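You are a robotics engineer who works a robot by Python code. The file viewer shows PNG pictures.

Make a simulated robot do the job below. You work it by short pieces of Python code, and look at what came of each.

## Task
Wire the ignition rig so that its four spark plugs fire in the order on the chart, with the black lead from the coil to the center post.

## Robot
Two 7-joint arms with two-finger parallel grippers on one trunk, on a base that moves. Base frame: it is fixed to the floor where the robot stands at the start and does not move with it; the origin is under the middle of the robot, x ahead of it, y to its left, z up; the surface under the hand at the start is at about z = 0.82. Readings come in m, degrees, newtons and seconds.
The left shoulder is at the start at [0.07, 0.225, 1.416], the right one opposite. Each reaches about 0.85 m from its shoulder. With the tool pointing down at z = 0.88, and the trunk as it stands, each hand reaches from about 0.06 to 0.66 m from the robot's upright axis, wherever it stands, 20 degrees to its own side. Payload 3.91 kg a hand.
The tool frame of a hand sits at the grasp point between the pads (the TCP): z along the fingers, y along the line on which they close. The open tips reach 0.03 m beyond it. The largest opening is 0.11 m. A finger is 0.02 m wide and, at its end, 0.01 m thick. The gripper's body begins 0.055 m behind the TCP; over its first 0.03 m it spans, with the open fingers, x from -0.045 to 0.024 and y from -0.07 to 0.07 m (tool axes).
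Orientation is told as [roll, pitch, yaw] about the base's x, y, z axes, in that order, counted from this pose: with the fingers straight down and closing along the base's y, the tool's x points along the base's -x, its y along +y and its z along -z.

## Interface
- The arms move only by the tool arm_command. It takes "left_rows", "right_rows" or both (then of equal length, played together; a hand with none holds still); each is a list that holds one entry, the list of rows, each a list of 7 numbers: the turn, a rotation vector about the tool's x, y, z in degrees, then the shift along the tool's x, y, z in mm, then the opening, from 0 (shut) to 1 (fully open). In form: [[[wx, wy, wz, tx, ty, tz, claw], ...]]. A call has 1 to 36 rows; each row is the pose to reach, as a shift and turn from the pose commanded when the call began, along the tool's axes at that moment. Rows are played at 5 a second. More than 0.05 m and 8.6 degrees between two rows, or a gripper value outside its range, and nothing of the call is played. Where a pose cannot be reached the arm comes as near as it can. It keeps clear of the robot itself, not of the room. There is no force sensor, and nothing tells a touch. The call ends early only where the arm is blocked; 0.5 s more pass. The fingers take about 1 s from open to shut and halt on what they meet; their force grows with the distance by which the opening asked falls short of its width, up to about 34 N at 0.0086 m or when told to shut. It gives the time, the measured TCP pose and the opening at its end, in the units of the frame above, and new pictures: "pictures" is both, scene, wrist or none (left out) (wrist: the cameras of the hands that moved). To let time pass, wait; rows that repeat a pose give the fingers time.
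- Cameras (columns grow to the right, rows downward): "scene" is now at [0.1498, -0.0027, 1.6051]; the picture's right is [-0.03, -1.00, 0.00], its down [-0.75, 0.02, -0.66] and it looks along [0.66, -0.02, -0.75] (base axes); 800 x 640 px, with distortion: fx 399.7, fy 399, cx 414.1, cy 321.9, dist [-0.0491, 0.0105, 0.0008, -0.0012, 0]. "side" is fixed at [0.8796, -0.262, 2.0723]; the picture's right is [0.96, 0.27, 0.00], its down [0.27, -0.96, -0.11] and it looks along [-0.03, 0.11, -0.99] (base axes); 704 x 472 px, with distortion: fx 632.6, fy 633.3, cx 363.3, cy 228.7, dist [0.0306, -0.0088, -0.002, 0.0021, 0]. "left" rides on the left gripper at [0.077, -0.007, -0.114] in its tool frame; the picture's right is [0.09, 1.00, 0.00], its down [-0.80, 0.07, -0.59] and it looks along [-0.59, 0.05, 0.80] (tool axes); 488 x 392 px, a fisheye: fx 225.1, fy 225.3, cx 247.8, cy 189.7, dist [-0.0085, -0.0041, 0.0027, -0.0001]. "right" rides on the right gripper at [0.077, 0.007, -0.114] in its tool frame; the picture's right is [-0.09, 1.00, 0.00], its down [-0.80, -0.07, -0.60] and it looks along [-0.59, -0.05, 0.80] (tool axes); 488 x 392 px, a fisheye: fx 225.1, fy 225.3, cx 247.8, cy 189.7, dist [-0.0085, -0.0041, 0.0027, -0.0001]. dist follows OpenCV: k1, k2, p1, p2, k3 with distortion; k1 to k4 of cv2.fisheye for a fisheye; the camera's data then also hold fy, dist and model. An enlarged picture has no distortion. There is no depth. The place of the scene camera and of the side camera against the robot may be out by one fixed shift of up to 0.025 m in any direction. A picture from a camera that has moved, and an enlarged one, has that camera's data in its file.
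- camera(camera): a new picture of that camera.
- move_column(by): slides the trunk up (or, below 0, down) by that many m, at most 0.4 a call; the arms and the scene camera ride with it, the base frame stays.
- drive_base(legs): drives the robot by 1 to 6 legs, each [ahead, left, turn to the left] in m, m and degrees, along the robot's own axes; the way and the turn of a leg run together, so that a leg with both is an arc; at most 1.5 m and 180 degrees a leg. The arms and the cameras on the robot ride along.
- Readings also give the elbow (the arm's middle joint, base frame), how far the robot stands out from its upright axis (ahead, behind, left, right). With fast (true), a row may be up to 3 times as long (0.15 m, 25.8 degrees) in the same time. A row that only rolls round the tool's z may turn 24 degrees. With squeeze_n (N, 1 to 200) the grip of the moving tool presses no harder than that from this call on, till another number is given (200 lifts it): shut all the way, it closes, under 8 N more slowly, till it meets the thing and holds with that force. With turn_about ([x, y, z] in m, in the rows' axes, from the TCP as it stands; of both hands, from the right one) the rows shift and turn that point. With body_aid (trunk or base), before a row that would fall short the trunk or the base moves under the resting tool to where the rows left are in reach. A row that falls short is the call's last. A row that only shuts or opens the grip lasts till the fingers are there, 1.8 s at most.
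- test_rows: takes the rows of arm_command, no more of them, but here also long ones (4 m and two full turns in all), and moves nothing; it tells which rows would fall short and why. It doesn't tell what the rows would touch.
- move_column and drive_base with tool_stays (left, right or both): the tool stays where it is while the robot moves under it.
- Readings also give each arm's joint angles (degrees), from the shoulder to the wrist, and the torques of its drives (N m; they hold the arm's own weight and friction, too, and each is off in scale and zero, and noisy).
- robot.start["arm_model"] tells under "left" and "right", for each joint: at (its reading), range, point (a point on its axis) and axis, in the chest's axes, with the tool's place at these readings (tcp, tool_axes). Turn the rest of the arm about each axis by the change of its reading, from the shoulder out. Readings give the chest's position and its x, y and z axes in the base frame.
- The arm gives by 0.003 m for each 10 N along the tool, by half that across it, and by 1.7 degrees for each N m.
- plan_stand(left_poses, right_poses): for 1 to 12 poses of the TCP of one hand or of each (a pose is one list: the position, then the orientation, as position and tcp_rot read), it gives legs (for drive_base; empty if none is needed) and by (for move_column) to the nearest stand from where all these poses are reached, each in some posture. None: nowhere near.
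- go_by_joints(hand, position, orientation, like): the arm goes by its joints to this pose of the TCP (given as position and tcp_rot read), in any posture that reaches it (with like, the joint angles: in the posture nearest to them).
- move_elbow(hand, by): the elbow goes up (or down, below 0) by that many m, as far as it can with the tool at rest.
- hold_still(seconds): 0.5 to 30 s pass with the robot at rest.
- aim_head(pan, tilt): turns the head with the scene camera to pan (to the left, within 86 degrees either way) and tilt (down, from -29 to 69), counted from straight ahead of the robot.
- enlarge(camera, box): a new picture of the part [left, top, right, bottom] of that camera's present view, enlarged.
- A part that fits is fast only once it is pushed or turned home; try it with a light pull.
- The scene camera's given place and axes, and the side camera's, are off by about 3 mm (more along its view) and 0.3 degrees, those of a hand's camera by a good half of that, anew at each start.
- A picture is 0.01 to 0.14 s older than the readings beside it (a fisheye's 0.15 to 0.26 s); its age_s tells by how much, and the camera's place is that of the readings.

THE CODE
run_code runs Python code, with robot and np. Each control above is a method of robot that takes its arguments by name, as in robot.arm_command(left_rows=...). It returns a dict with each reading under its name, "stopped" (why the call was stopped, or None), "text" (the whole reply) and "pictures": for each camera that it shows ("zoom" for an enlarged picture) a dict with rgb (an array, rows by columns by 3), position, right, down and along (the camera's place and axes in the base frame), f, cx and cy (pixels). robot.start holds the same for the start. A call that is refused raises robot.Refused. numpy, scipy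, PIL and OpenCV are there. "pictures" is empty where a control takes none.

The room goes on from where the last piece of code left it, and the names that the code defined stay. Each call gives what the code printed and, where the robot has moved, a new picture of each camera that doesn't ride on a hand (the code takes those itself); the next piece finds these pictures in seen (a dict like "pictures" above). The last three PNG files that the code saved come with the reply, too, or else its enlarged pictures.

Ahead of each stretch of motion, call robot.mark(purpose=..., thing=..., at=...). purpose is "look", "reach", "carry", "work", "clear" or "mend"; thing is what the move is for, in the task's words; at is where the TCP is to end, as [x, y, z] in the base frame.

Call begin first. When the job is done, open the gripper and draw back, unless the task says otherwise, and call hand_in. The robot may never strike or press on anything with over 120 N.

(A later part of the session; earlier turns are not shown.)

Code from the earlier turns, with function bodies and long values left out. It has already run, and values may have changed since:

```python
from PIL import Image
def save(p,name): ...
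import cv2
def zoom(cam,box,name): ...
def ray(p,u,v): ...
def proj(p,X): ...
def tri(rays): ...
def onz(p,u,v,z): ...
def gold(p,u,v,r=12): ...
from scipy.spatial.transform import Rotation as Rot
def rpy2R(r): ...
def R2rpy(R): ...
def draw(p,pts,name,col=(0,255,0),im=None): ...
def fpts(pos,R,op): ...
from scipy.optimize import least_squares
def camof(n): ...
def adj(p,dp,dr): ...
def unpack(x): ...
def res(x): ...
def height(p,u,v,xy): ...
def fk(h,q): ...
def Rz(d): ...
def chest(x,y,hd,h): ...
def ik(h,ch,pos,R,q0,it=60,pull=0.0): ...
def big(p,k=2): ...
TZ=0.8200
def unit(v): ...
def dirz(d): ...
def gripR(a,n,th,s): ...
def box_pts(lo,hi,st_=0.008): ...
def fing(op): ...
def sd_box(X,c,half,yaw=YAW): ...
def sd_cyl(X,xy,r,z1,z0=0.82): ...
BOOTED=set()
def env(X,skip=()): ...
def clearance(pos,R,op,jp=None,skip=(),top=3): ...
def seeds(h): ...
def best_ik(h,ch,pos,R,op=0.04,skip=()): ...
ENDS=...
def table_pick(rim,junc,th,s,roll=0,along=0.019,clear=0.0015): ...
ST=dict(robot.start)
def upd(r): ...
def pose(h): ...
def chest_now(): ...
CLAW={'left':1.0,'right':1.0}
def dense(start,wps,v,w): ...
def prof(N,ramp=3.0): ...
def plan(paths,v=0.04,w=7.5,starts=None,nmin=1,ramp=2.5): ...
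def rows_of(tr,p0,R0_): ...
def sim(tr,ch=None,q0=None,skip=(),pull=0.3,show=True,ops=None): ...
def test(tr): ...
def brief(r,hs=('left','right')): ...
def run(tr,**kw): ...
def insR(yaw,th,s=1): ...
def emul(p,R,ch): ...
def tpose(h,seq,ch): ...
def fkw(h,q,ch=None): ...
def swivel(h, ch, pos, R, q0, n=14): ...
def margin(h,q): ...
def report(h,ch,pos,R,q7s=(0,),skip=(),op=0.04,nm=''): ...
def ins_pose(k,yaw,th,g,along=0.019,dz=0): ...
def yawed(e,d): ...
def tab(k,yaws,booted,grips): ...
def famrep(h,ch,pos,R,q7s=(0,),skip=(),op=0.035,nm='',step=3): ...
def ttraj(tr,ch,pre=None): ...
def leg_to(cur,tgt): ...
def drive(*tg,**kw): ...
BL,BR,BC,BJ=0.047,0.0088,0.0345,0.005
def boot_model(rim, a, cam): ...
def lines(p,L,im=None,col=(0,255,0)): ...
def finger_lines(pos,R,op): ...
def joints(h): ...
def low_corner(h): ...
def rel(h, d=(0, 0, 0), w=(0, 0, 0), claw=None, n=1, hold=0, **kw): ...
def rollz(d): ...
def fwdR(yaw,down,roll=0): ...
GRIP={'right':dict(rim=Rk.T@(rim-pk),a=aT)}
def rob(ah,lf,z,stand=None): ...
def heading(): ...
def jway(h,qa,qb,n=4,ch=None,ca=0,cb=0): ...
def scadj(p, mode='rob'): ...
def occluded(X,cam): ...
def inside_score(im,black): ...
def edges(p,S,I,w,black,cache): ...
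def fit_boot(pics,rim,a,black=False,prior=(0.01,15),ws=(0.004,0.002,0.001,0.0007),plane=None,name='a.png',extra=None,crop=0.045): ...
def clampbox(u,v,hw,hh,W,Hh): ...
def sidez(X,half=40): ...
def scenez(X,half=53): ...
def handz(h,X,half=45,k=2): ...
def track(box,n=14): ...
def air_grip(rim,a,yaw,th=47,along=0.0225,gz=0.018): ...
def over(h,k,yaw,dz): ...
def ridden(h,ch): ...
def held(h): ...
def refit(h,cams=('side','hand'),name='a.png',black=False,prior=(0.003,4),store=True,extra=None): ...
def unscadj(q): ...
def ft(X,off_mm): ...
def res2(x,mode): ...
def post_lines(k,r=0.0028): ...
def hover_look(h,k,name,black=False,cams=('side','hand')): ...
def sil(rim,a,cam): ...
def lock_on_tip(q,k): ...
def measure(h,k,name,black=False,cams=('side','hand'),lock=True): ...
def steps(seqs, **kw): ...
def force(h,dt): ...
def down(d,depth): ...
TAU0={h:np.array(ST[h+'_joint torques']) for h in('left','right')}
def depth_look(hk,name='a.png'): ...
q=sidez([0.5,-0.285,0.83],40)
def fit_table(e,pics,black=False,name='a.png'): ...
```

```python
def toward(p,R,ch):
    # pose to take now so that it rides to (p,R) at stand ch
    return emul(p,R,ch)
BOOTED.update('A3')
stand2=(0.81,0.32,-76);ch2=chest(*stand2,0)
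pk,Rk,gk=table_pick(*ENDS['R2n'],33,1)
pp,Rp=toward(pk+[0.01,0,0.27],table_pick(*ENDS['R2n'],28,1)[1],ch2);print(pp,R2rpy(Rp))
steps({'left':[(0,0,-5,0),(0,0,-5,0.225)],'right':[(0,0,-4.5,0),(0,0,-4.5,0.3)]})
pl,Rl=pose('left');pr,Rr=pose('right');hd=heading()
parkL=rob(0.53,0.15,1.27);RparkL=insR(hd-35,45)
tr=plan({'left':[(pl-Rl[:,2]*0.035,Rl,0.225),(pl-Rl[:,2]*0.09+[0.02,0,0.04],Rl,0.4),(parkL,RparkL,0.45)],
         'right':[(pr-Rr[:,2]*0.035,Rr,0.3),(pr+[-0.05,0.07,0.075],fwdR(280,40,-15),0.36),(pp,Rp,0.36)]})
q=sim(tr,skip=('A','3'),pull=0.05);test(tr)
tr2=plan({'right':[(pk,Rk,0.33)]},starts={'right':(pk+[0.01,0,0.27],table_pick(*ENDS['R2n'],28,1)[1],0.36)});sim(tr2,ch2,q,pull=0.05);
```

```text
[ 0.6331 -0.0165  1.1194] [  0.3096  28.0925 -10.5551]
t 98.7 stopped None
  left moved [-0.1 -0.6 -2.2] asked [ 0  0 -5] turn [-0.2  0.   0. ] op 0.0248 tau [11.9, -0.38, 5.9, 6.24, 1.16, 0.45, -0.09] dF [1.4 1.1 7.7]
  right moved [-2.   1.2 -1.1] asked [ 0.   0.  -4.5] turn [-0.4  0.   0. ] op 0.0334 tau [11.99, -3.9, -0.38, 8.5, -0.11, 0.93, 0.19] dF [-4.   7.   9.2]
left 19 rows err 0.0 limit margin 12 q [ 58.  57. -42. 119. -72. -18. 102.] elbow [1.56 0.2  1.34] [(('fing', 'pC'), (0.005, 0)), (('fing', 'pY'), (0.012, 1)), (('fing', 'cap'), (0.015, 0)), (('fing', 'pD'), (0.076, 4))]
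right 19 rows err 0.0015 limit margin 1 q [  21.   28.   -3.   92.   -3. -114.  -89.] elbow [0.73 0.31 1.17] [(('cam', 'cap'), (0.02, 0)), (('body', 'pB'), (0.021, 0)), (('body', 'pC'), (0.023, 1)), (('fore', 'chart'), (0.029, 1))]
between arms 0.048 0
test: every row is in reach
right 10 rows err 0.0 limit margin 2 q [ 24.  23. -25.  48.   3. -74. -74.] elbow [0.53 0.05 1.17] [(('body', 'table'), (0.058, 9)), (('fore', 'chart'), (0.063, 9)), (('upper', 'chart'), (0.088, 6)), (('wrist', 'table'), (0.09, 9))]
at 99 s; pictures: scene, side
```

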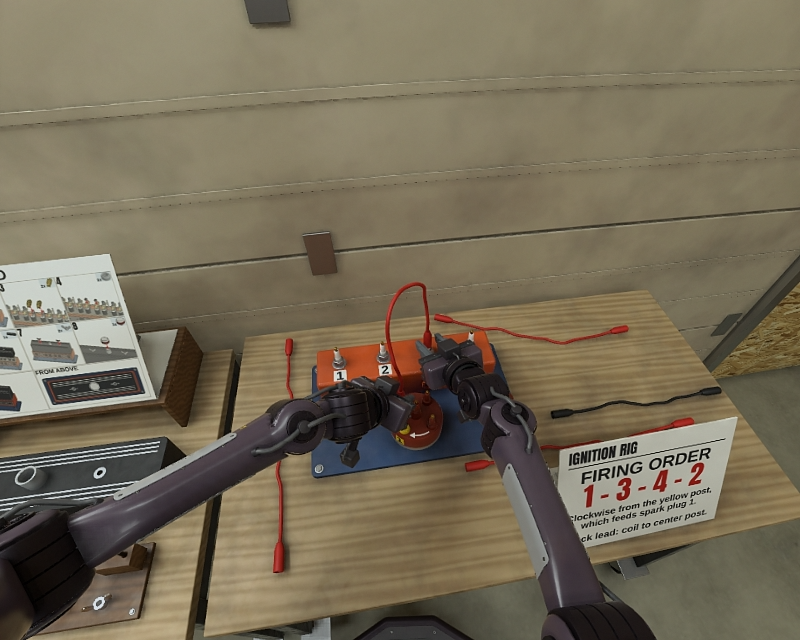

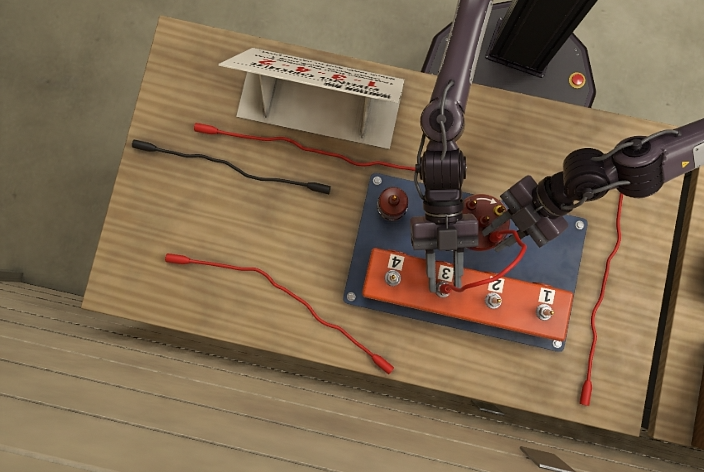

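```python
Rpre=table_pick(*ENDS['R2n'],22,1,roll=25)[1];print(Rpre[:,2])
if Rpre[1,2]>0: Rpre=table_pick(*ENDS['R2n'],22,1,roll=-25)[1]
ppre=pk+[0.02,0.0,0.27];pp,Rp=toward(ppre,Rpre,ch2)
parkL=rob(0.56,0.17,1.27);RparkL=insR(hd-30,35)
tr=plan({'left':[(pl-Rl[:,2]*0.035,Rl,0.225),(pl-Rl[:,2]*0.09+[0.02,0,0.04],Rl,0.4),(parkL,RparkL,0.45)],
         'right':[(pr-Rr[:,2]*0.035,Rr,0.3),(pr+[-0.05,0.07,0.075],fwdR(280,35,-15),0.36),(pp,Rp,0.36)]})
q=sim(tr,skip=('A','3'),pull=0.05)
t=robot.test_rows(**{h+'_rows':[rows_of(x,*pose(h))] for h,x in tr.items()})['text'];print(t)
if t.startswith('every'):
    robot.mark(purpose='clear',thing='wired red lead, post A to spark plug 3',at=pp.tolist())
    run(tr)
    for h in('left','right'): print(clearance(*pose(h),0.04,joints(h)))
```

```text
[-0.3182 -0.4389 -0.8403]
left 17 rows err 0.0 limit margin 19 q [ 44.  59. -33. 119. -57. -24.  92.] elbow [1.57 0.23 1.31] [(('fing', 'pC'), (0.005, 0)), (('fing', 'pY'), (0.012, 1)), (('fing', 'cap'), (0.016, 0)), (('fing', 'pD'), (0.089, 4))]
right 17 rows err 0.0 limit margin 16 q [  8.  20.  15. 107. -31. -93. -62.] elbow [0.77 0.36 1.14] [(('cam', 'cap'), (0.02, 0)), (('body', 'pB'), (0.021, 0)), (('body', 'pC'), (0.023, 0)), (('fore', 'chart'), (0.029, 1))]
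between arms 0.048 0
every row is in reach
t 102.6 stopped: None
  left [1.2345, -0.1077, 1.268] [-0.2, -55.1, -124.6] op 0.0488 q [44.4, 60.9, -33.4, 119.9, -56.4, -22.6, 92.9] elb [1.5735, 0.238, 1.3156]
  right [0.6418, -0.0163, 1.1174] [-26.7, 19.8, -20.1] op 0.0395 q [6.4, 20.0, 14.1, 108.5, -27.0, -93.2, -65.2] elb [0.7663, 0.3681, 1.1376]
  err left [ 1.2  1.2 -2. ] mm [-0.02  0.15 -0.29]
  err right [ 0.2  1.6 -2.8] mm [-0.24 -0.05  0.29]
[(0.281, 'fing', 'wall'), (0.284, 'fing', 'p1'), (0.292, 'fing', 'pA')]
[(0.072, 'fing', 'chart'), (0.111, 'body', 'chart'), (0.156, 'fore', 'chart')]
at 103 s; pictures: scene, side
```

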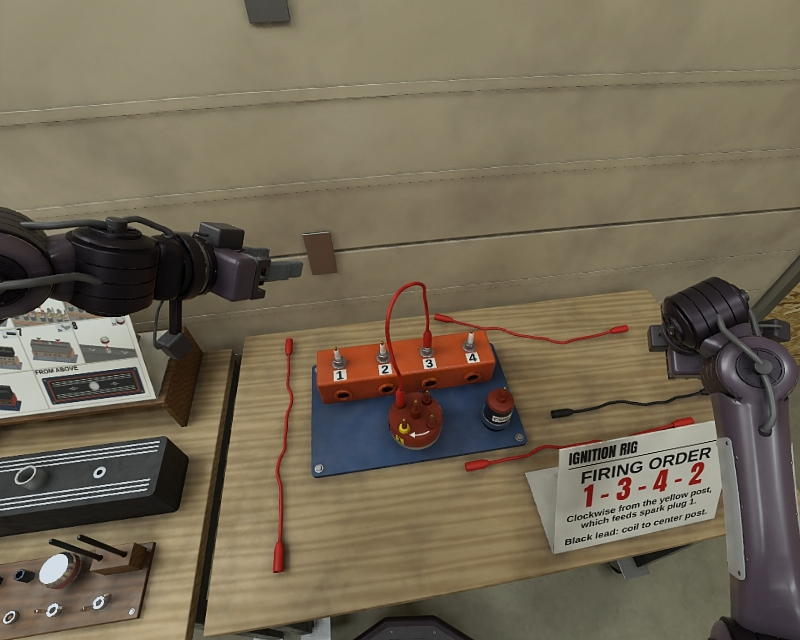

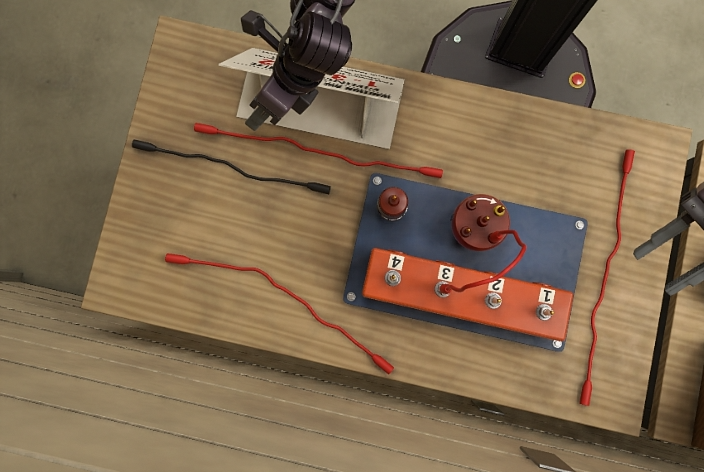

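```python
robot.mark(purpose='reach',thing='second red lead, near boot',at=pk.tolist())
drive(stand2)
hov=pk+[0.004,0,0.032]
tr=plan({'right':[(hov,Rk,0.36)]});sim(tr,pull=0.05)
t=robot.test_rows(right_rows=[rows_of(tr['right']+[(pk,Rk,0.33)],*pose('right'))])['text'];print(t)
if t.startswith('every'):
    run(tr);print(clearance(*pose('right'),0.04,joints('right')))
    rim=np.r_[ENDS['R2n'][0],TZ+0.0087];a=unit(np.r_[np.array(ENDS['R2n'][0])-ENDS['R2n'][1],0])
    p=handz('right',rim-a*0.02,50)
    im=lines(p,boot_model(rim,a,p['position']));im=lines(p,finger_lines(*pose('right'),ST['right_opening']),im,(0,255,255));Image.fromarray(im).resize((600,600)).save('a.png')
```

```text
t 105.4 stopped: None
  left [1.1069, -0.1839, 1.2689] [-0.1, -54.9, -106.6] op 0.0488 q [44.4, 60.9, -33.5, 119.9, -56.4, -22.7, 92.9] elb [1.3219, 0.2469, 1.3151]
  right [0.5151, -0.2797, 1.1176] [-26.4, 19.8, -2.2] op 0.0395 q [6.6, 19.8, 14.2, 108.4, -26.9, -93.4, -65.3] elb [0.5146, 0.1244, 1.1408]
[0.8104, 0.3241, -76.8] [0.8086, 0.3165, 1.4138] [0.605, 0.265, 0.561, 0.468]
right 9 rows err 0.0 limit margin 22 q [ 24.  28. -25.  56. -17. -80. -56.] elbow [0.51 0.05 1.18] [(('upper', 'chart'), (0.062, 0)), (('fore', 'chart'), (0.07, 0)), (('body', 'table'), (0.09, 8)), (('body', 'wall'), (0.132, 5))]
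every row is in reach
t 107.8 stopped: None
  right [0.5069, -0.2855, 0.8865] [-0.4, 33.2, 7.6] op 0.0395 q [23.2, 28.5, -24.9, 58.3, -17.9, -80.7, -54.8] elb [0.5008, 0.0472, 1.1757]
  err right [ 2.1 -1.   2.4] mm [-0.36  0.15  0.05]
[(0.073, 'fore', 'chart'), (0.092, 'body', 'table'), (0.097, 'upper', 'chart')]
at 108 s; pictures: scene, side, a.png
```

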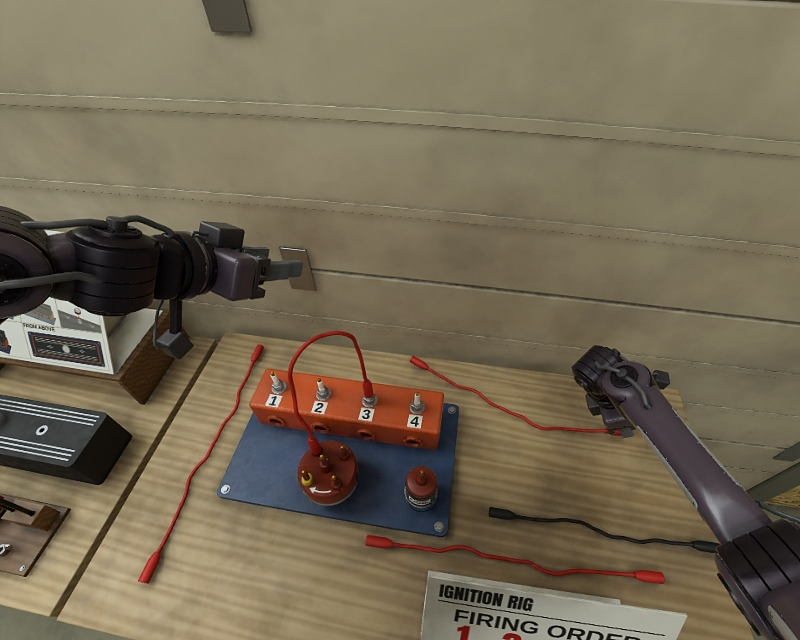

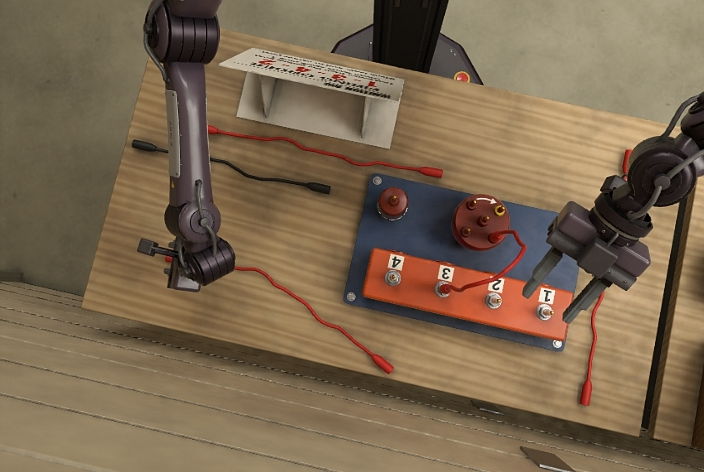

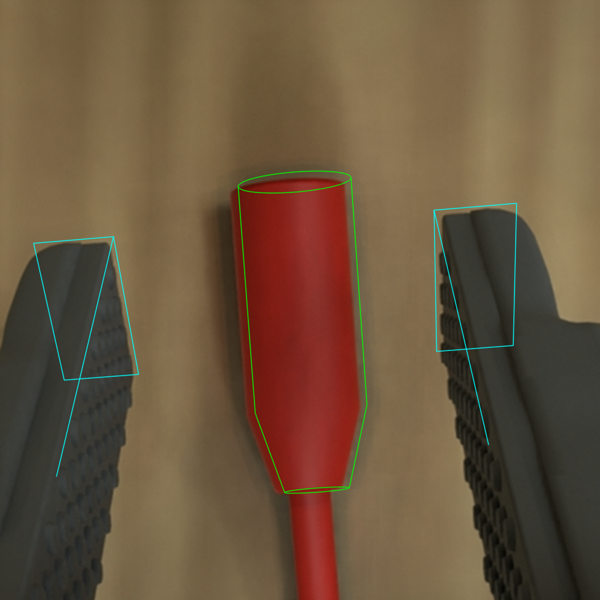

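```python
tr=plan({'right':[(pk+[0.001,0,0.0012],Rk,0.33)]},v=0.02,w=4);run(tr)
lc=low_corner('right');print('lowest fingertip',lc)
dz=float(np.clip((TZ+0.0012-lc)*1000,-2.5,1.5))
steps({'right':[(0,0,dz,0.33),(0,0,dz,0.0)] if abs(dz)>0.8 else [(0,0,0,0.0)]})
print('lowest fingertip',low_corner('right'))
p,R=pose('right');GRIP['right']=dict(rim=R.T@(rim-p)*[1,0,1],a=unit(R.T@a*[1,0,1]));print(GRIP['right'])
hd=heading();aT=GRIP['right']['a']
Rup=fwdR(hd+8,8,-58);pup=rob(0.62,-0.24,1.54);print(pup,-Rup@aT)
wR=[(p+[0.008,0,0.05],R,0),(np.array([0.57,-0.29,1.06]),table_pick(*ENDS['R2n'],20,1,roll=-22)[1] if table_pick(*ENDS['R2n'],20,1,roll=-22)[1][1,2]<0 else table_pick(*ENDS['R2n'],20,1,roll=22)[1],0),(np.array([0.66,-0.31,1.30]),fwdR(hd-2,35,-68),0),(pup,Rup,0)]
tr=plan({'right':wR},v=0.028);sim(tr,pull=0.05);test(tr);print([np.round(-R_@aT,2) for p_,R_,c in tr['right'][::4]])
```

```text
t 109.0 stopped: None
  right [0.4985, -0.2847, 0.8527] [0.4, 32.7, 7.9] op 0.0364 q [26.0, 27.0, -28.7, 48.9, -15.8, -74.4, -55.2] elb [0.5112, 0.0417, 1.1748]
  err right [-3.3 -0.2 -0.6] mm [ 0.37 -0.25 -0.09]
lowest fingertip 0.8218872190236821
t 110.0 stopped None
  right moved [ 0.2 -0.3  0. ] asked [0 0 0] turn [0.1 0.  0. ] op 0.0156 tau [12.99, 6.04, 4.04, 5.56, 0.78, -0.2, 0.14] dF [-0.2  0.9  0.9]
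lowest fingertip 0.8219225207693713
{'rim': array([ 0.0107, -0.    ,  0.0354]), 'a': array([ 0.8415, -0.    ,  0.5403])}
[ 0.7204 -0.3384  1.54  ] [0.49   0.702  0.5168]
right 29 rows err 0.0 limit margin 5 q [ 53. -18.  20. 113. -18. -83. -67.] elbow [ 0.75 -0.01  1.26] [(('upper', 'chart'), (0.048, 12)), (('fore', 'chart'), (0.056, 12)), (('body', 'table'), (0.064, 0)), (('fing', 'wall'), (0.084, 28))]
test: every row is in reach
[array([ 0.99,  0.13, -0.  ]), array([0.99, 0.15, 0.03]), array([0.96, 0.21, 0.19]), array([0.88, 0.28, 0.38]), array([0.76, 0.37, 0.53]), array([0.65, 0.49, 0.59]), array([0.55, 0.62, 0.56]), array([0.49, 0.7 , 0.52])]
at 110 s; pictures: scene, side
```

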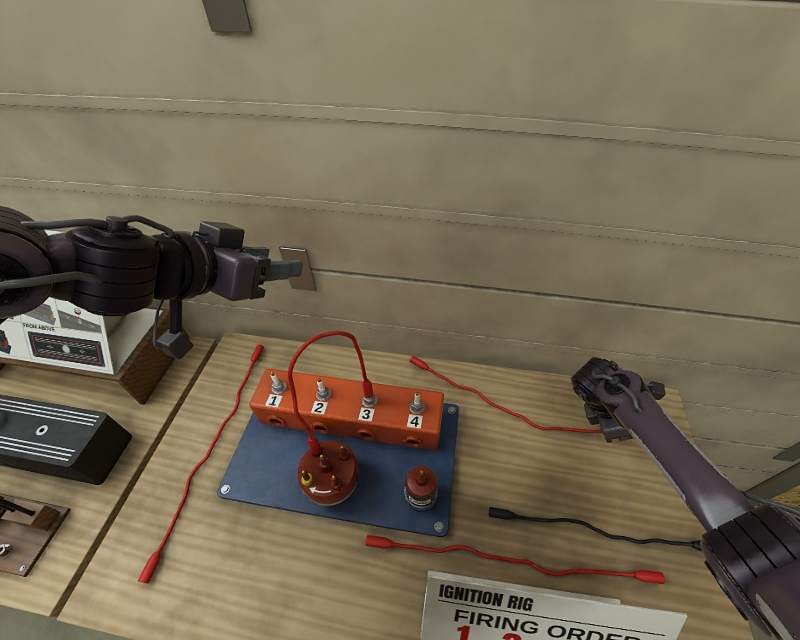

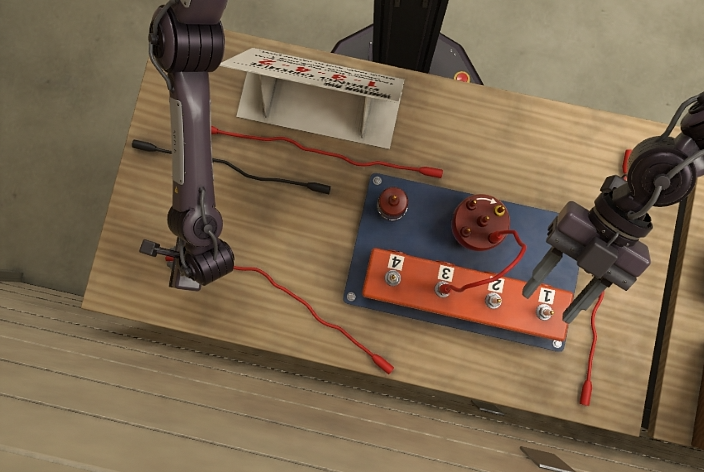

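```python
BASE={}
def base_of(h):
    if h in BASE and BASE[h][2]==ST['time']: return BASE[h][:2]
    return pose(h)
def run(tr,**kw):
    N=len(next(iter(tr.values())));base={h:base_of(h) for h in tr};keep={h:base_of(h) for h in('left','right') if h not in tr};i=0
    while i<N:
        n=min(36,N-i);r=upd(robot.arm_command(**{h+'_rows':[rows_of(t[i:i+n],*base[h])] for h,t in tr.items()},**kw));i+=n
        base={h:t[i-1][:2] for h,t in tr.items()}
        if r['stopped']: print(r['text']);break
    for h,t in tr.items(): CLAW[h]=t[i-1][2]
    brief(r,list(tr))
    for h,t in tr.items():
        p,R=pose(h);e=p-t[-1][0];w=Rot.from_matrix(R@t[-1][1].T).as_rotvec();print('  err',h,np.round(e*1000,1),'mm',np.round(np.degrees(w),2))
        if not r['stopped'] and np.linalg.norm(e)<0.006: BASE[h]=(t[-1][0]+0.5*e,Rot.from_rotvec(0.5*w).as_matrix()@t[-1][1],ST['time'])
    for h,b in keep.items(): BASE[h]=(*b,ST['time'])
    return r
def okay(tr):
    t=robot.test_rows(**{h+'_rows':[rows_of(x if len(x)<=36 else x[::-1][::2][::-1],*pose(h))] for h,x in tr.items()})['text'];print(t[:400]);return t.startswith('every')
Rup=fwdR(hd-4,10,-58);pup=rob(0.62,-0.27,1.54)
wR[-1]=(pup,Rup,0);wR[-2]=(np.array([0.64,-0.31,1.30]),fwdR(hd-8,36,-68),0)
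RL=insR(hd-45,42);pL=np.array([0.90,-0.11,1.26])
tr=plan({'right':wR,'left':[(pL,RL,0.45)]},v=0.028);sim(tr,pull=0.05)
if okay(tr):
    robot.mark(purpose='carry',thing='second red lead, lifted clear by one boot',at=pup.tolist());run(tr)
```

```text
right 29 rows err 0.0 limit margin 20 q [ 50.   3.   7. 113. -14. -83. -48.] elbow [ 0.65 -0.04  1.24] [(('upper', 'chart'), (0.048, 13)), (('fore', 'chart'), (0.056, 13)), (('body', 'table'), (0.064, 0)), (('fing', 'wall'), (0.081, 28))]
left 29 rows err 0.0 limit margin 14 q [ 74.  40. -66. 130. -68. -30. 121.] elbow [1.27 0.12 1.36] [(('fing', 'wall'), (0.214, 0)), (('fing', 'chart'), (0.219, 28)), (('fing', 'p3'), (0.235, 16)), (('cam', 'chart'), (0.26, 28))]
between arms 0.165 28
every row is in reach
t 116.3 stopped: None
  right [0.6935, -0.3413, 1.5375] [-78.4, -31.2, 3.4] op 0.0 q [49.7, 2.6, 6.8, 115.2, -16.8, -84.4, -45.4] elb [0.6478, -0.0393, 1.2343]
  left [0.8993, -0.1087, 1.2599] [0.1, -48.1, -121.7] op 0.0488 q [71.7, 39.2, -62.2, 131.1, -71.9, -31.4, 121.7] elb [1.2703, 0.1178, 1.3438]
  err right [ 2.2  4.1 -2.5] mm [-0.14  0.25 -0.03]
  err left [-0.7  1.3 -0.1] mm [-0.12 -0.   -0.18]
at 116 s; pictures: scene, side
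```

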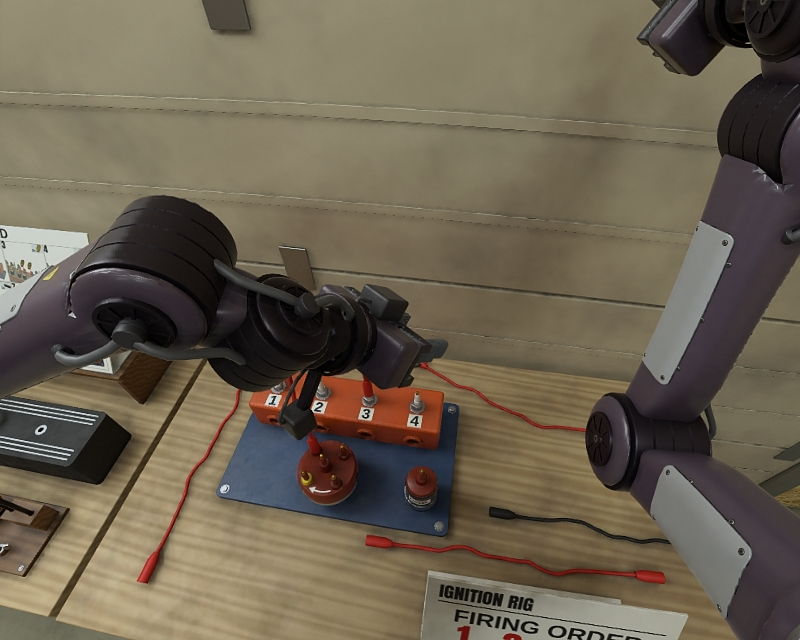

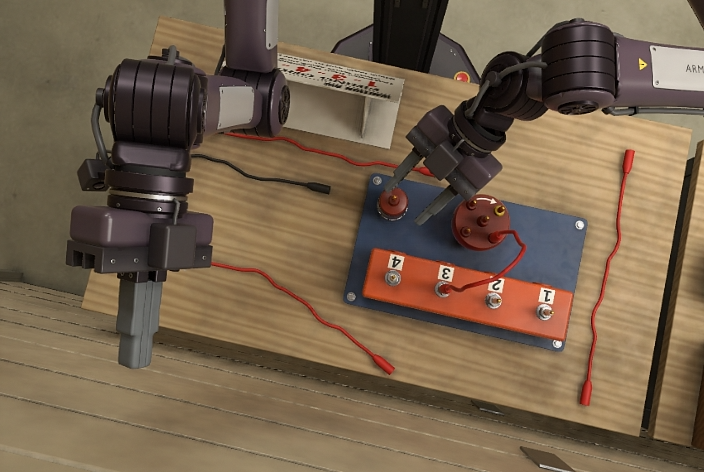

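```python
pl_=robot.camera(camera='left')['pictures']['left'];pr_=robot.camera(camera='right')['pictures']['right']
Image.fromarray(np.hstack([big(pl_)['rgb'],big(pr_)['rgb']])).save('a.png')
print(proj(pl_,[0.49,-0.285,0.83]),proj(pr_,[0.49,-0.285,0.83]))
q=handz('left',[0.49,-0.285,0.83],33,1);im=lines(big(q,1.5),boot_model(rim,a,q['position']));Image.fromarray(im).save('b.png')
q=sidez([0.66,-0.3,0.83],70);Image.fromarray(q['rgb']).save('c.png')
```

```text
[[162.3633  46.5186]] [[ 50.6219 403.4327]]
at 116 s; pictures: a.png, b.png, c.png
```

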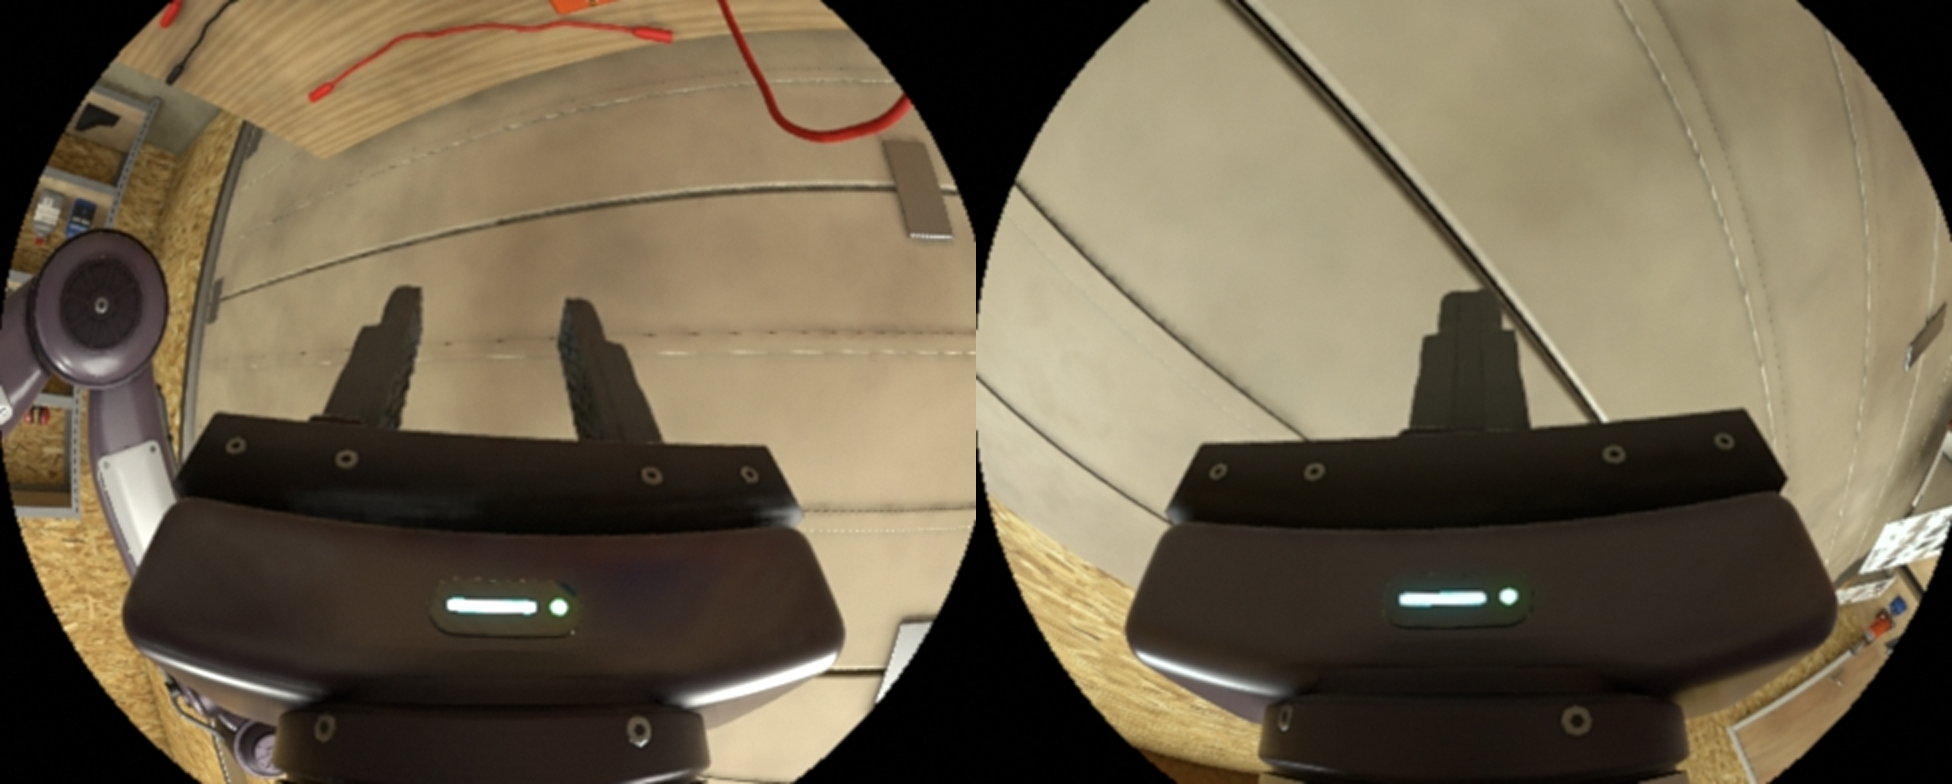

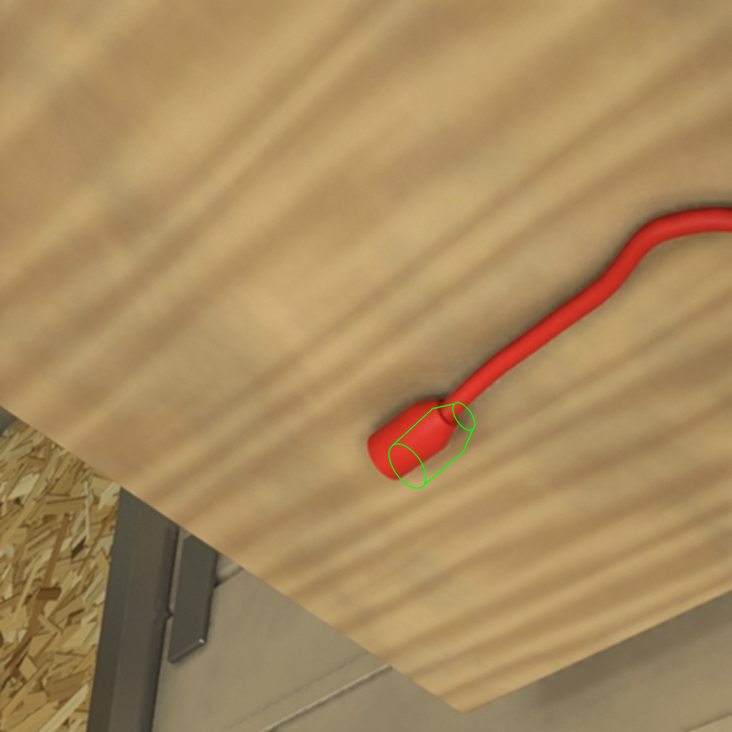

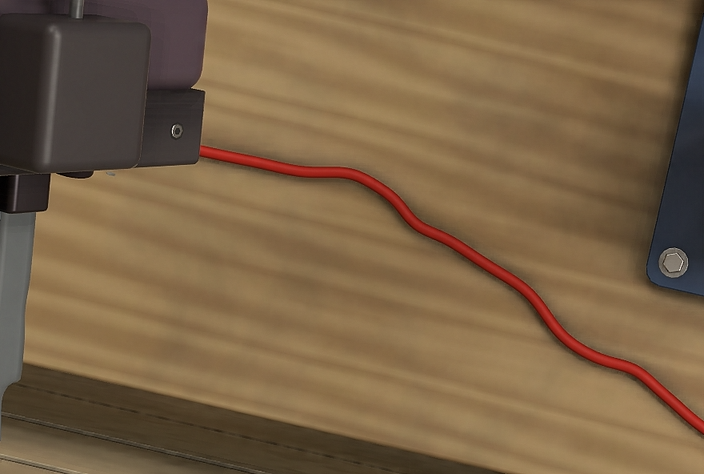

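```python
q=handz('left',[0.49,-0.28,0.83],33,1);qb=big(q,1.5)
j=onz(qb,450,412,TZ+0.0087);r0=onz(qb,387,458,TZ+0.0087);print(j,r0)
ENDS['R2n']=((j+unit(r0-j)*BL)[:2],j[:2]);rim,a=fit_table('R2n',[q],name='b.png')
pk,Rk,gk=table_pick(*ENDS['R2n'],22,1,along=0.020,clear=0.0);print(gk)
hov=pk+[0.004,0,0.03]
robot.mark(purpose='mend',thing='second red lead, near boot that slipped',at=pk.tolist())
tr=plan({'right':[(np.array([0.61,-0.31,1.26]),fwdR(hd-8,42,-68),0.3),(np.array([0.545,-0.285,1.03]),table_pick(*ENDS['R2n'],18,1,roll=16)[1],0.36),(hov,Rk,0.36)]});sim(tr,pull=0.05)
print(table_pick(*ENDS['R2n'],18,1,roll=16)[1][:,2])
if table_pick(*ENDS['R2n'],18,1,roll=16)[1][1,2]<0 and okay(tr):
    run(tr);print(clearance(*pose('right'),0.04,joints('right')))
    rim,a=fit_table('R2n',[handz('right',rim-a*0.02,50,1)])
```

```text
[ 0.5148 -0.2729  0.8287] [ 0.4669 -0.2761  0.8287]
boot rim [ 0.4538 -0.2887  0.8173] axis [-0.9956 -0.0938 -0.0004] tilt 90.0 moved [-14.1 -12.6 -11.4  -0.1   1.5] sd [2.8  1.61 2.47 0.53 0.52] n [37]
[-0.     -0.      0.0243]
right 21 rows err 0.0 limit margin 15 q [ 21.  26.  -8.  56. -23. -77. -62.] elbow [0.51 0.06 1.17] [(('upper', 'chart'), (0.047, 11)), (('fore', 'chart'), (0.055, 11)), (('fing', 'wall'), (0.086, 0)), (('body', 'table'), (0.1, 20))]
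[-0.2831 -0.29   -0.9142]
every row is in reach
t 121.9 stopped: None
  right [0.489, -0.2875, 0.8789] [0.2, 22.0, 5.6] op 0.0397 q [21.5, 25.6, -8.6, 55.4, -22.8, -76.6, -61.5] elb [0.507, 0.0547, 1.1687]
  err right [ 2.2 -1.5 -2.7] mm [0.18 0.02 0.14]
[(0.071, 'fore', 'chart'), (0.091, 'upper', 'chart'), (0.098, 'body', 'table')]
boot rim [ 0.454  -0.2894  0.8287] axis [-0.9871 -0.16    0.    ] tilt 90.0 moved [ 0.2 -0.7 -0.  -0.4  3.8] sd [4.94 2.17 1.   0.65 2.8 ] n [2]
at 122 s; pictures: scene, side, b.png, a.png
```

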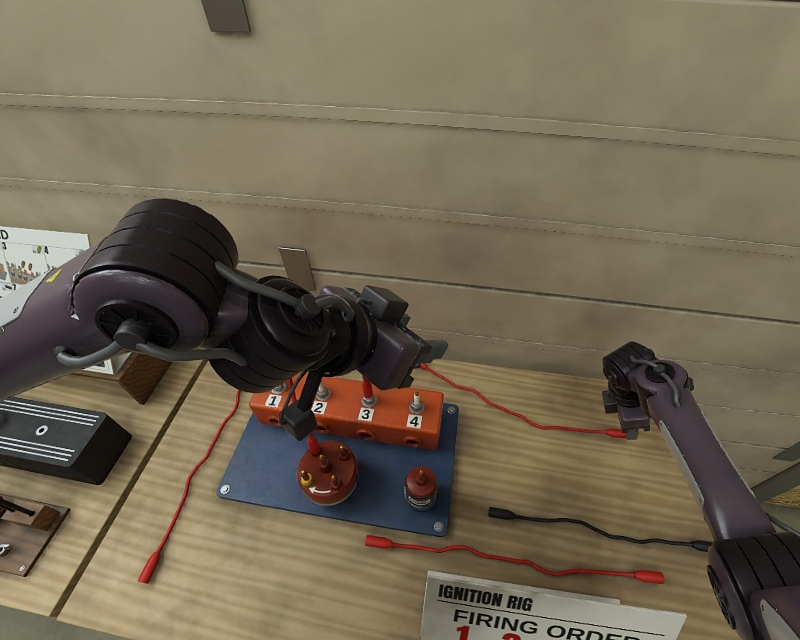

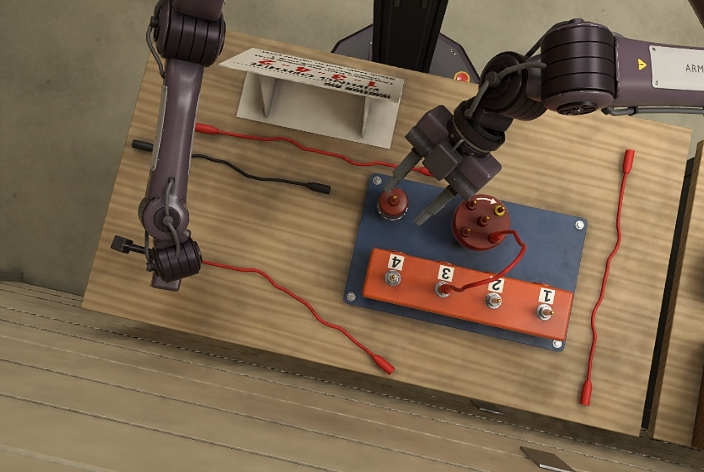

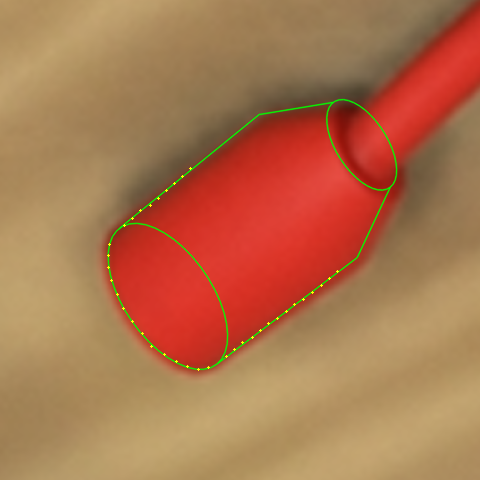

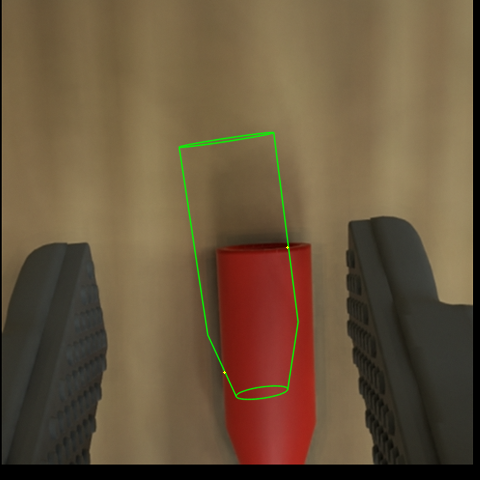

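```python
def fit_boot(pics,rim,a,black=False,prior=(0.01,15),ws=(0.004,0.002,0.001,0.0007),plane=None,name='a.png',extra=None,crop=0.045,hard=False):
    rim0=np.array(rim,float);a0=unit(a);b1=unit(np.cross(a0,[0.3,0.9,0.1]));b2=np.cross(a0,b1);x=np.zeros(5);cache={}
    def par(x):
        r_,a_=rim0+x[:3]*1e-3,unit(a0+np.radians(x[3])*b1+np.radians(x[4])*b2)
        if hard: n=plane[1];r_=r_-n*((r_-plane[0])@n);a_=unit(a_-n*(a_@n))
        return r_,a_
    for wm in ws:
        r_,a_=par(x);E=[]
        for p in pics:
            mm=np.linalg.norm(r_-p['position'])/p['f'];E.append((p,mm,edges(p,*sil(r_,a_,p['position']),max(4,wm/mm),black,cache)))
        fs=max(1,wm/0.001)
        def rs(x):
            r_,a_=par(x);o=list(x[:3]*1e-3/prior[0])+list(x[3:]/prior[1])
            if plane is not None and not hard: o+=[(r_-a_*0.02-plane[0])@plane[1]/0.001,a_@plane[1]/0.01]
            for p,mm,e in E:
                if e:
                    U=proj(p,sil(r_,a_,p['position'])[0]);z=np.array([w*((U[min(i,len(U)-1)]-u)@n)*mm/0.0003 for i,u,n,w in e]);o+=list(np.sign(z)*fs*np.sqrt(np.log1p((z/fs)**2)))
            return np.array(o)
        so=least_squares(rs,x);x=so.x
    r_,a_=par(x);tiles=[]
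    for p,mm,e in E:
        c=proj(p,r_-a_*0.018)[0];hw=crop/mm;k=480/(2*hw)
        q=dict(p);M=np.array([[k,0,240-k*c[0]],[0,k,240-k*c[1]]]);q['rgb']=cv2.warpAffine(p['rgb'],M,(480,480),flags=cv2.INTER_CUBIC);q['f']=p['f']*k;q['cx']=k*p['cx']+M[0,2];q['cy']=k*p['cy']+M[1,2]
        if black: q['rgb']=(255*(q['rgb']/255.)**0.6).astype(np.uint8)
        im=lines(q,boot_model(r_,a_,p['position']))
        if extra: im=lines(q,extra,im,(0,255,255))
        for i,u,n,w in e: cv2.circle(im,tuple(np.round(k*u+M[:,2]).astype(int).tolist()),1,(255,255,0),-1)
        tiles.append(im)
    Image.fromarray(np.hstack(tiles)).save(name)
    sd=np.sqrt(np.diag(np.linalg.inv(so.jac.T@so.jac)))
    print('boot rim',r_,'axis',a_,'tilt',round(np.degrees(np.arccos(abs(a_[2]))),1),'moved',np.round(x,1),'sd',np.round(sd,2),'n',[len(e) for _,_,e in E])
    return r_,a_
def fit_table(e,pics,black=False,name='a.png'):
    rim=np.r_[ENDS[e][0],TZ+0.0087];a=unit(np.r_[np.array(ENDS[e][0])-ENDS[e][1],0])
    r_,a_=fit_boot(pics,rim,a,black=black,prior=(0.005,8),plane=(rim,np.array([0,0,1.])),name=name,hard=True,ws=(0.006,0.004,0.002,0.001,0.0007))
    ENDS[e]=(r_[:2],(r_-a_*BL)[:2]);return r_,a_
ENDS['R2n']=(np.array([0.472,-0.281]),np.array([0.519,-0.277]))
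rim,a=fit_table('R2n',[handz('right',[0.49,-0.28,0.829],50,1)])
```

```text
boot rim [ 0.4729 -0.2822  0.8287] axis [-0.9981 -0.0624  0.    ] tilt 90.0 moved [ 0.9 -1.2  0.   0.1 -1.3] sd [0.09 0.12 5.   7.95 0.97] n [47]
at 122 s; pictures: a.png
```

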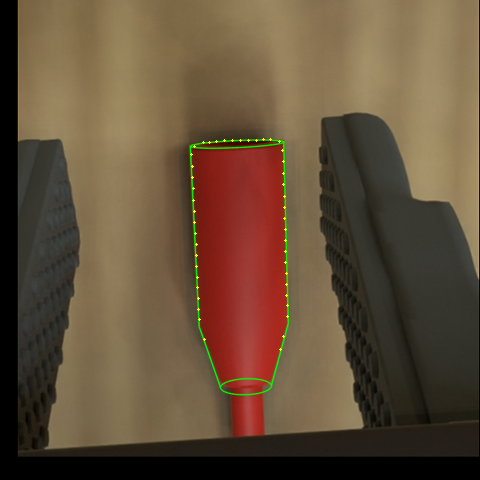

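```python
pk,Rk,gk=table_pick(*ENDS['R2n'],22,1,along=0.020,clear=0.0)
tr=plan({'right':[(pk+[0,0,0.014],Rk,0.34),(pk,Rk,0.32)]},v=0.02,w=4);run(tr)
lc=low_corner('right');print('lowest fingertip',lc)
dz=float(np.clip((TZ+0.0002-lc)*1000,-2.0,0))
steps({'right':([(0,0,dz,0.32)] if dz<-0.5 else [])+[(0,0,dz,0.0)]*2})
print('lowest fingertip',low_corner('right'))
p,R=pose('right');GRIP['right']=dict(rim=R.T@(rim-p)*[1,0,1],a=unit(R.T@a*[1,0,1]));print(GRIP['right'])
def grip_pic(h):
    p0=robot.enlarge(camera=h,box=[197,110,297,210] if h=='right' else [198,110,298,210])['pictures']['zoom'];return p0['rgb']
g0=grip_pic('right')
tr=plan({'right':[(p+[0.006,0,0.045],R,0)]},v=0.02);run(tr)
Image.fromarray(np.hstack([g0,grip_pic('right')])).save('a.png')
```

```text
t 123.3 stopped: None
  right [0.5005, -0.2818, 0.8509] [-0.1, 21.8, 3.7] op 0.0357 q [22.4, 24.2, -12.2, 50.9, -19.5, -73.5, -59.8] elb [0.5198, 0.0529, 1.1661]
  err right [-1.4 -1.5 -0.7] mm [-0.08 -0.21  0.16]
lowest fingertip 0.8192866579856729
t 124.2 stopped None
  right moved [1.2 1.2 0.3] asked [0. 0. 0.] turn [ 0.1  0.  -0. ] op 0.0156 tau [11.9, 5.93, 3.12, 5.82, 0.51, 0.15, 0.15] dF [0.3 1.3 2.4]
lowest fingertip 0.8196317468380702
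{'rim': array([0.0184, 0.    , 0.0316]), 'a': array([0.9285, 0.    , 0.3714])}
t 125.6 stopped: None
  right [0.5064, -0.281, 0.8966] [0.0, 21.8, 3.7] op 0.0156 q [18.9, 24.1, -6.1, 62.4, -24.1, -82.4, -58.8] elb [0.5118, 0.0679, 1.1625]
  err right [-1.3 -0.4  0.4] mm [ 0. -0. -0.]
at 126 s; pictures: scene, side, a.png
```

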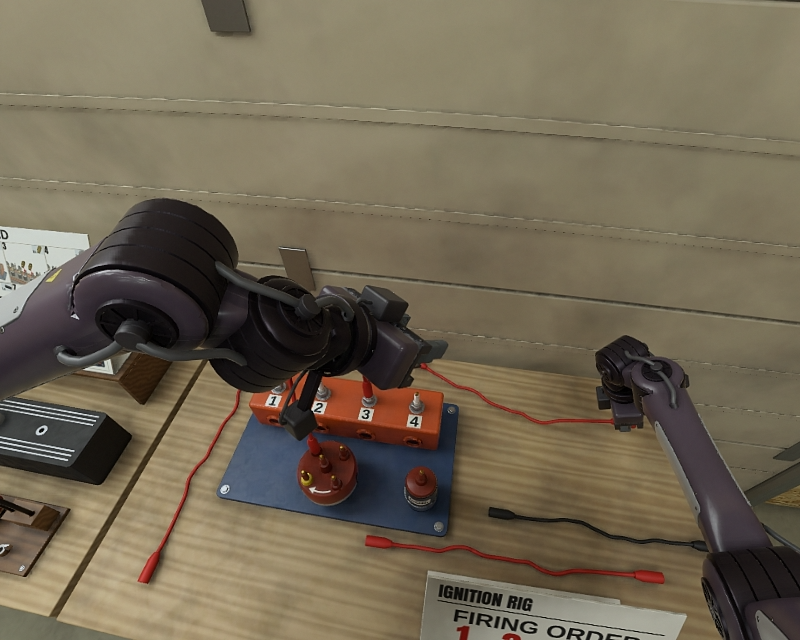

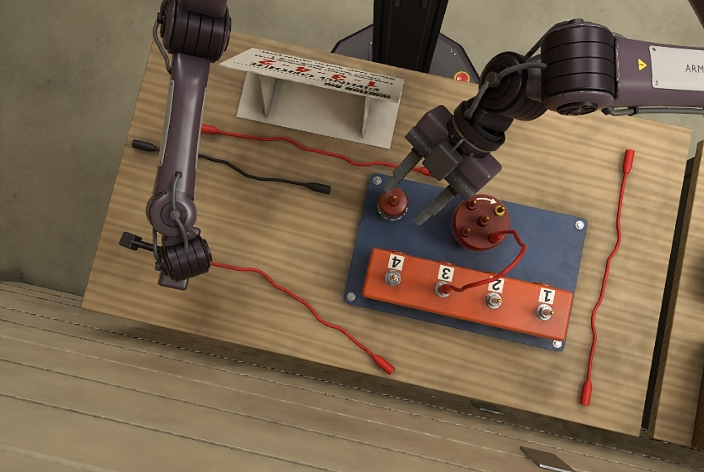

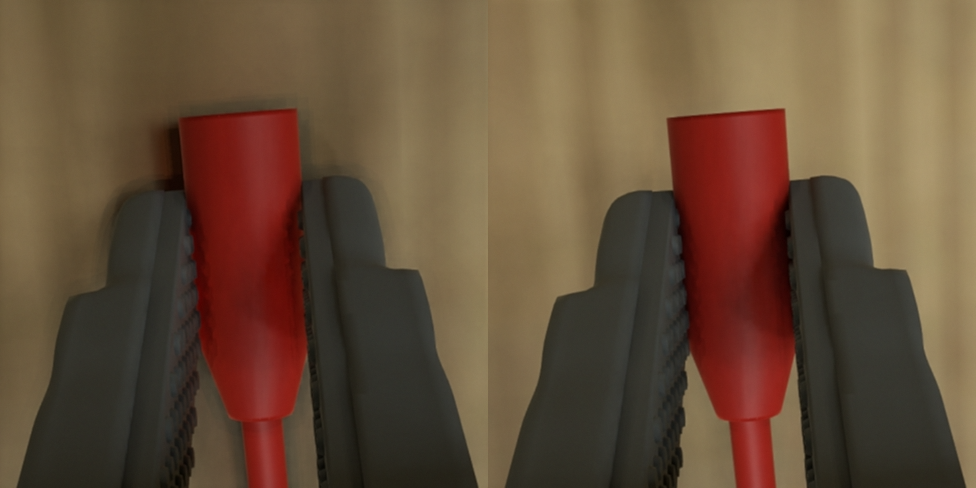

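```python
aT=GRIP['right']['a']
Rup=fwdR(hd-2,8,-58);pup=rob(0.63,-0.29,1.54);print(-Rup@aT)
tr=plan({'right':[(np.array([0.565,-0.29,1.06]),table_pick(*ENDS['R2n'],15,1,roll=22)[1],0),(np.array([0.63,-0.31,1.30]),fwdR(hd-6,36,-68),0),(pup,Rup,0)]},v=0.028);sim(tr,pull=0.05)
if okay(tr):
    robot.mark(purpose='carry',thing='second red lead, lifted clear by one boot',at=pup.tolist())
    run({'right':tr['right'][:9]});g1=grip_pic('right')
    if ST['right_opening']>0.012: run({'right':tr['right'][9:]})
    Image.fromarray(np.hstack([g1,grip_pic('right')])).save('a.png')
```

```text
[0.7115 0.4509 0.5389]
right 27 rows err 0.0 limit margin 14 q [ 51.  -3.  14. 111. -16. -79. -55.] elbow [ 0.67 -0.04  1.24] [(('upper', 'chart'), (0.049, 10)), (('fore', 'chart'), (0.057, 10)), (('fing', 'wall'), (0.067, 26)), (('body', 'table'), (0.121, 0))]
every row is in reach
t 128.0 stopped: None
  right [0.5777, -0.2908, 1.0986] [-27.9, 10.3, -3.7] op 0.0156 q [9.0, 14.0, 11.1, 106.0, -29.3, -90.6, -56.8] elb [0.5461, 0.1196, 1.1303]
  err right [1.3 1.6 1.5] mm [-0.23  0.24 -0.05]
t 132.1 stopped: None
  right [0.677, -0.3593, 1.5387] [-80.9, -31.9, 6.5] op 0.0156 q [50.3, -2.7, 13.9, 112.6, -17.2, -79.7, -53.6] elb [0.6725, -0.0325, 1.2377]
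  err right [ 4.4  1.3 -1.3] mm [-0.23 -0.28 -0.24]
at 132 s; pictures: scene, side, a.png
```

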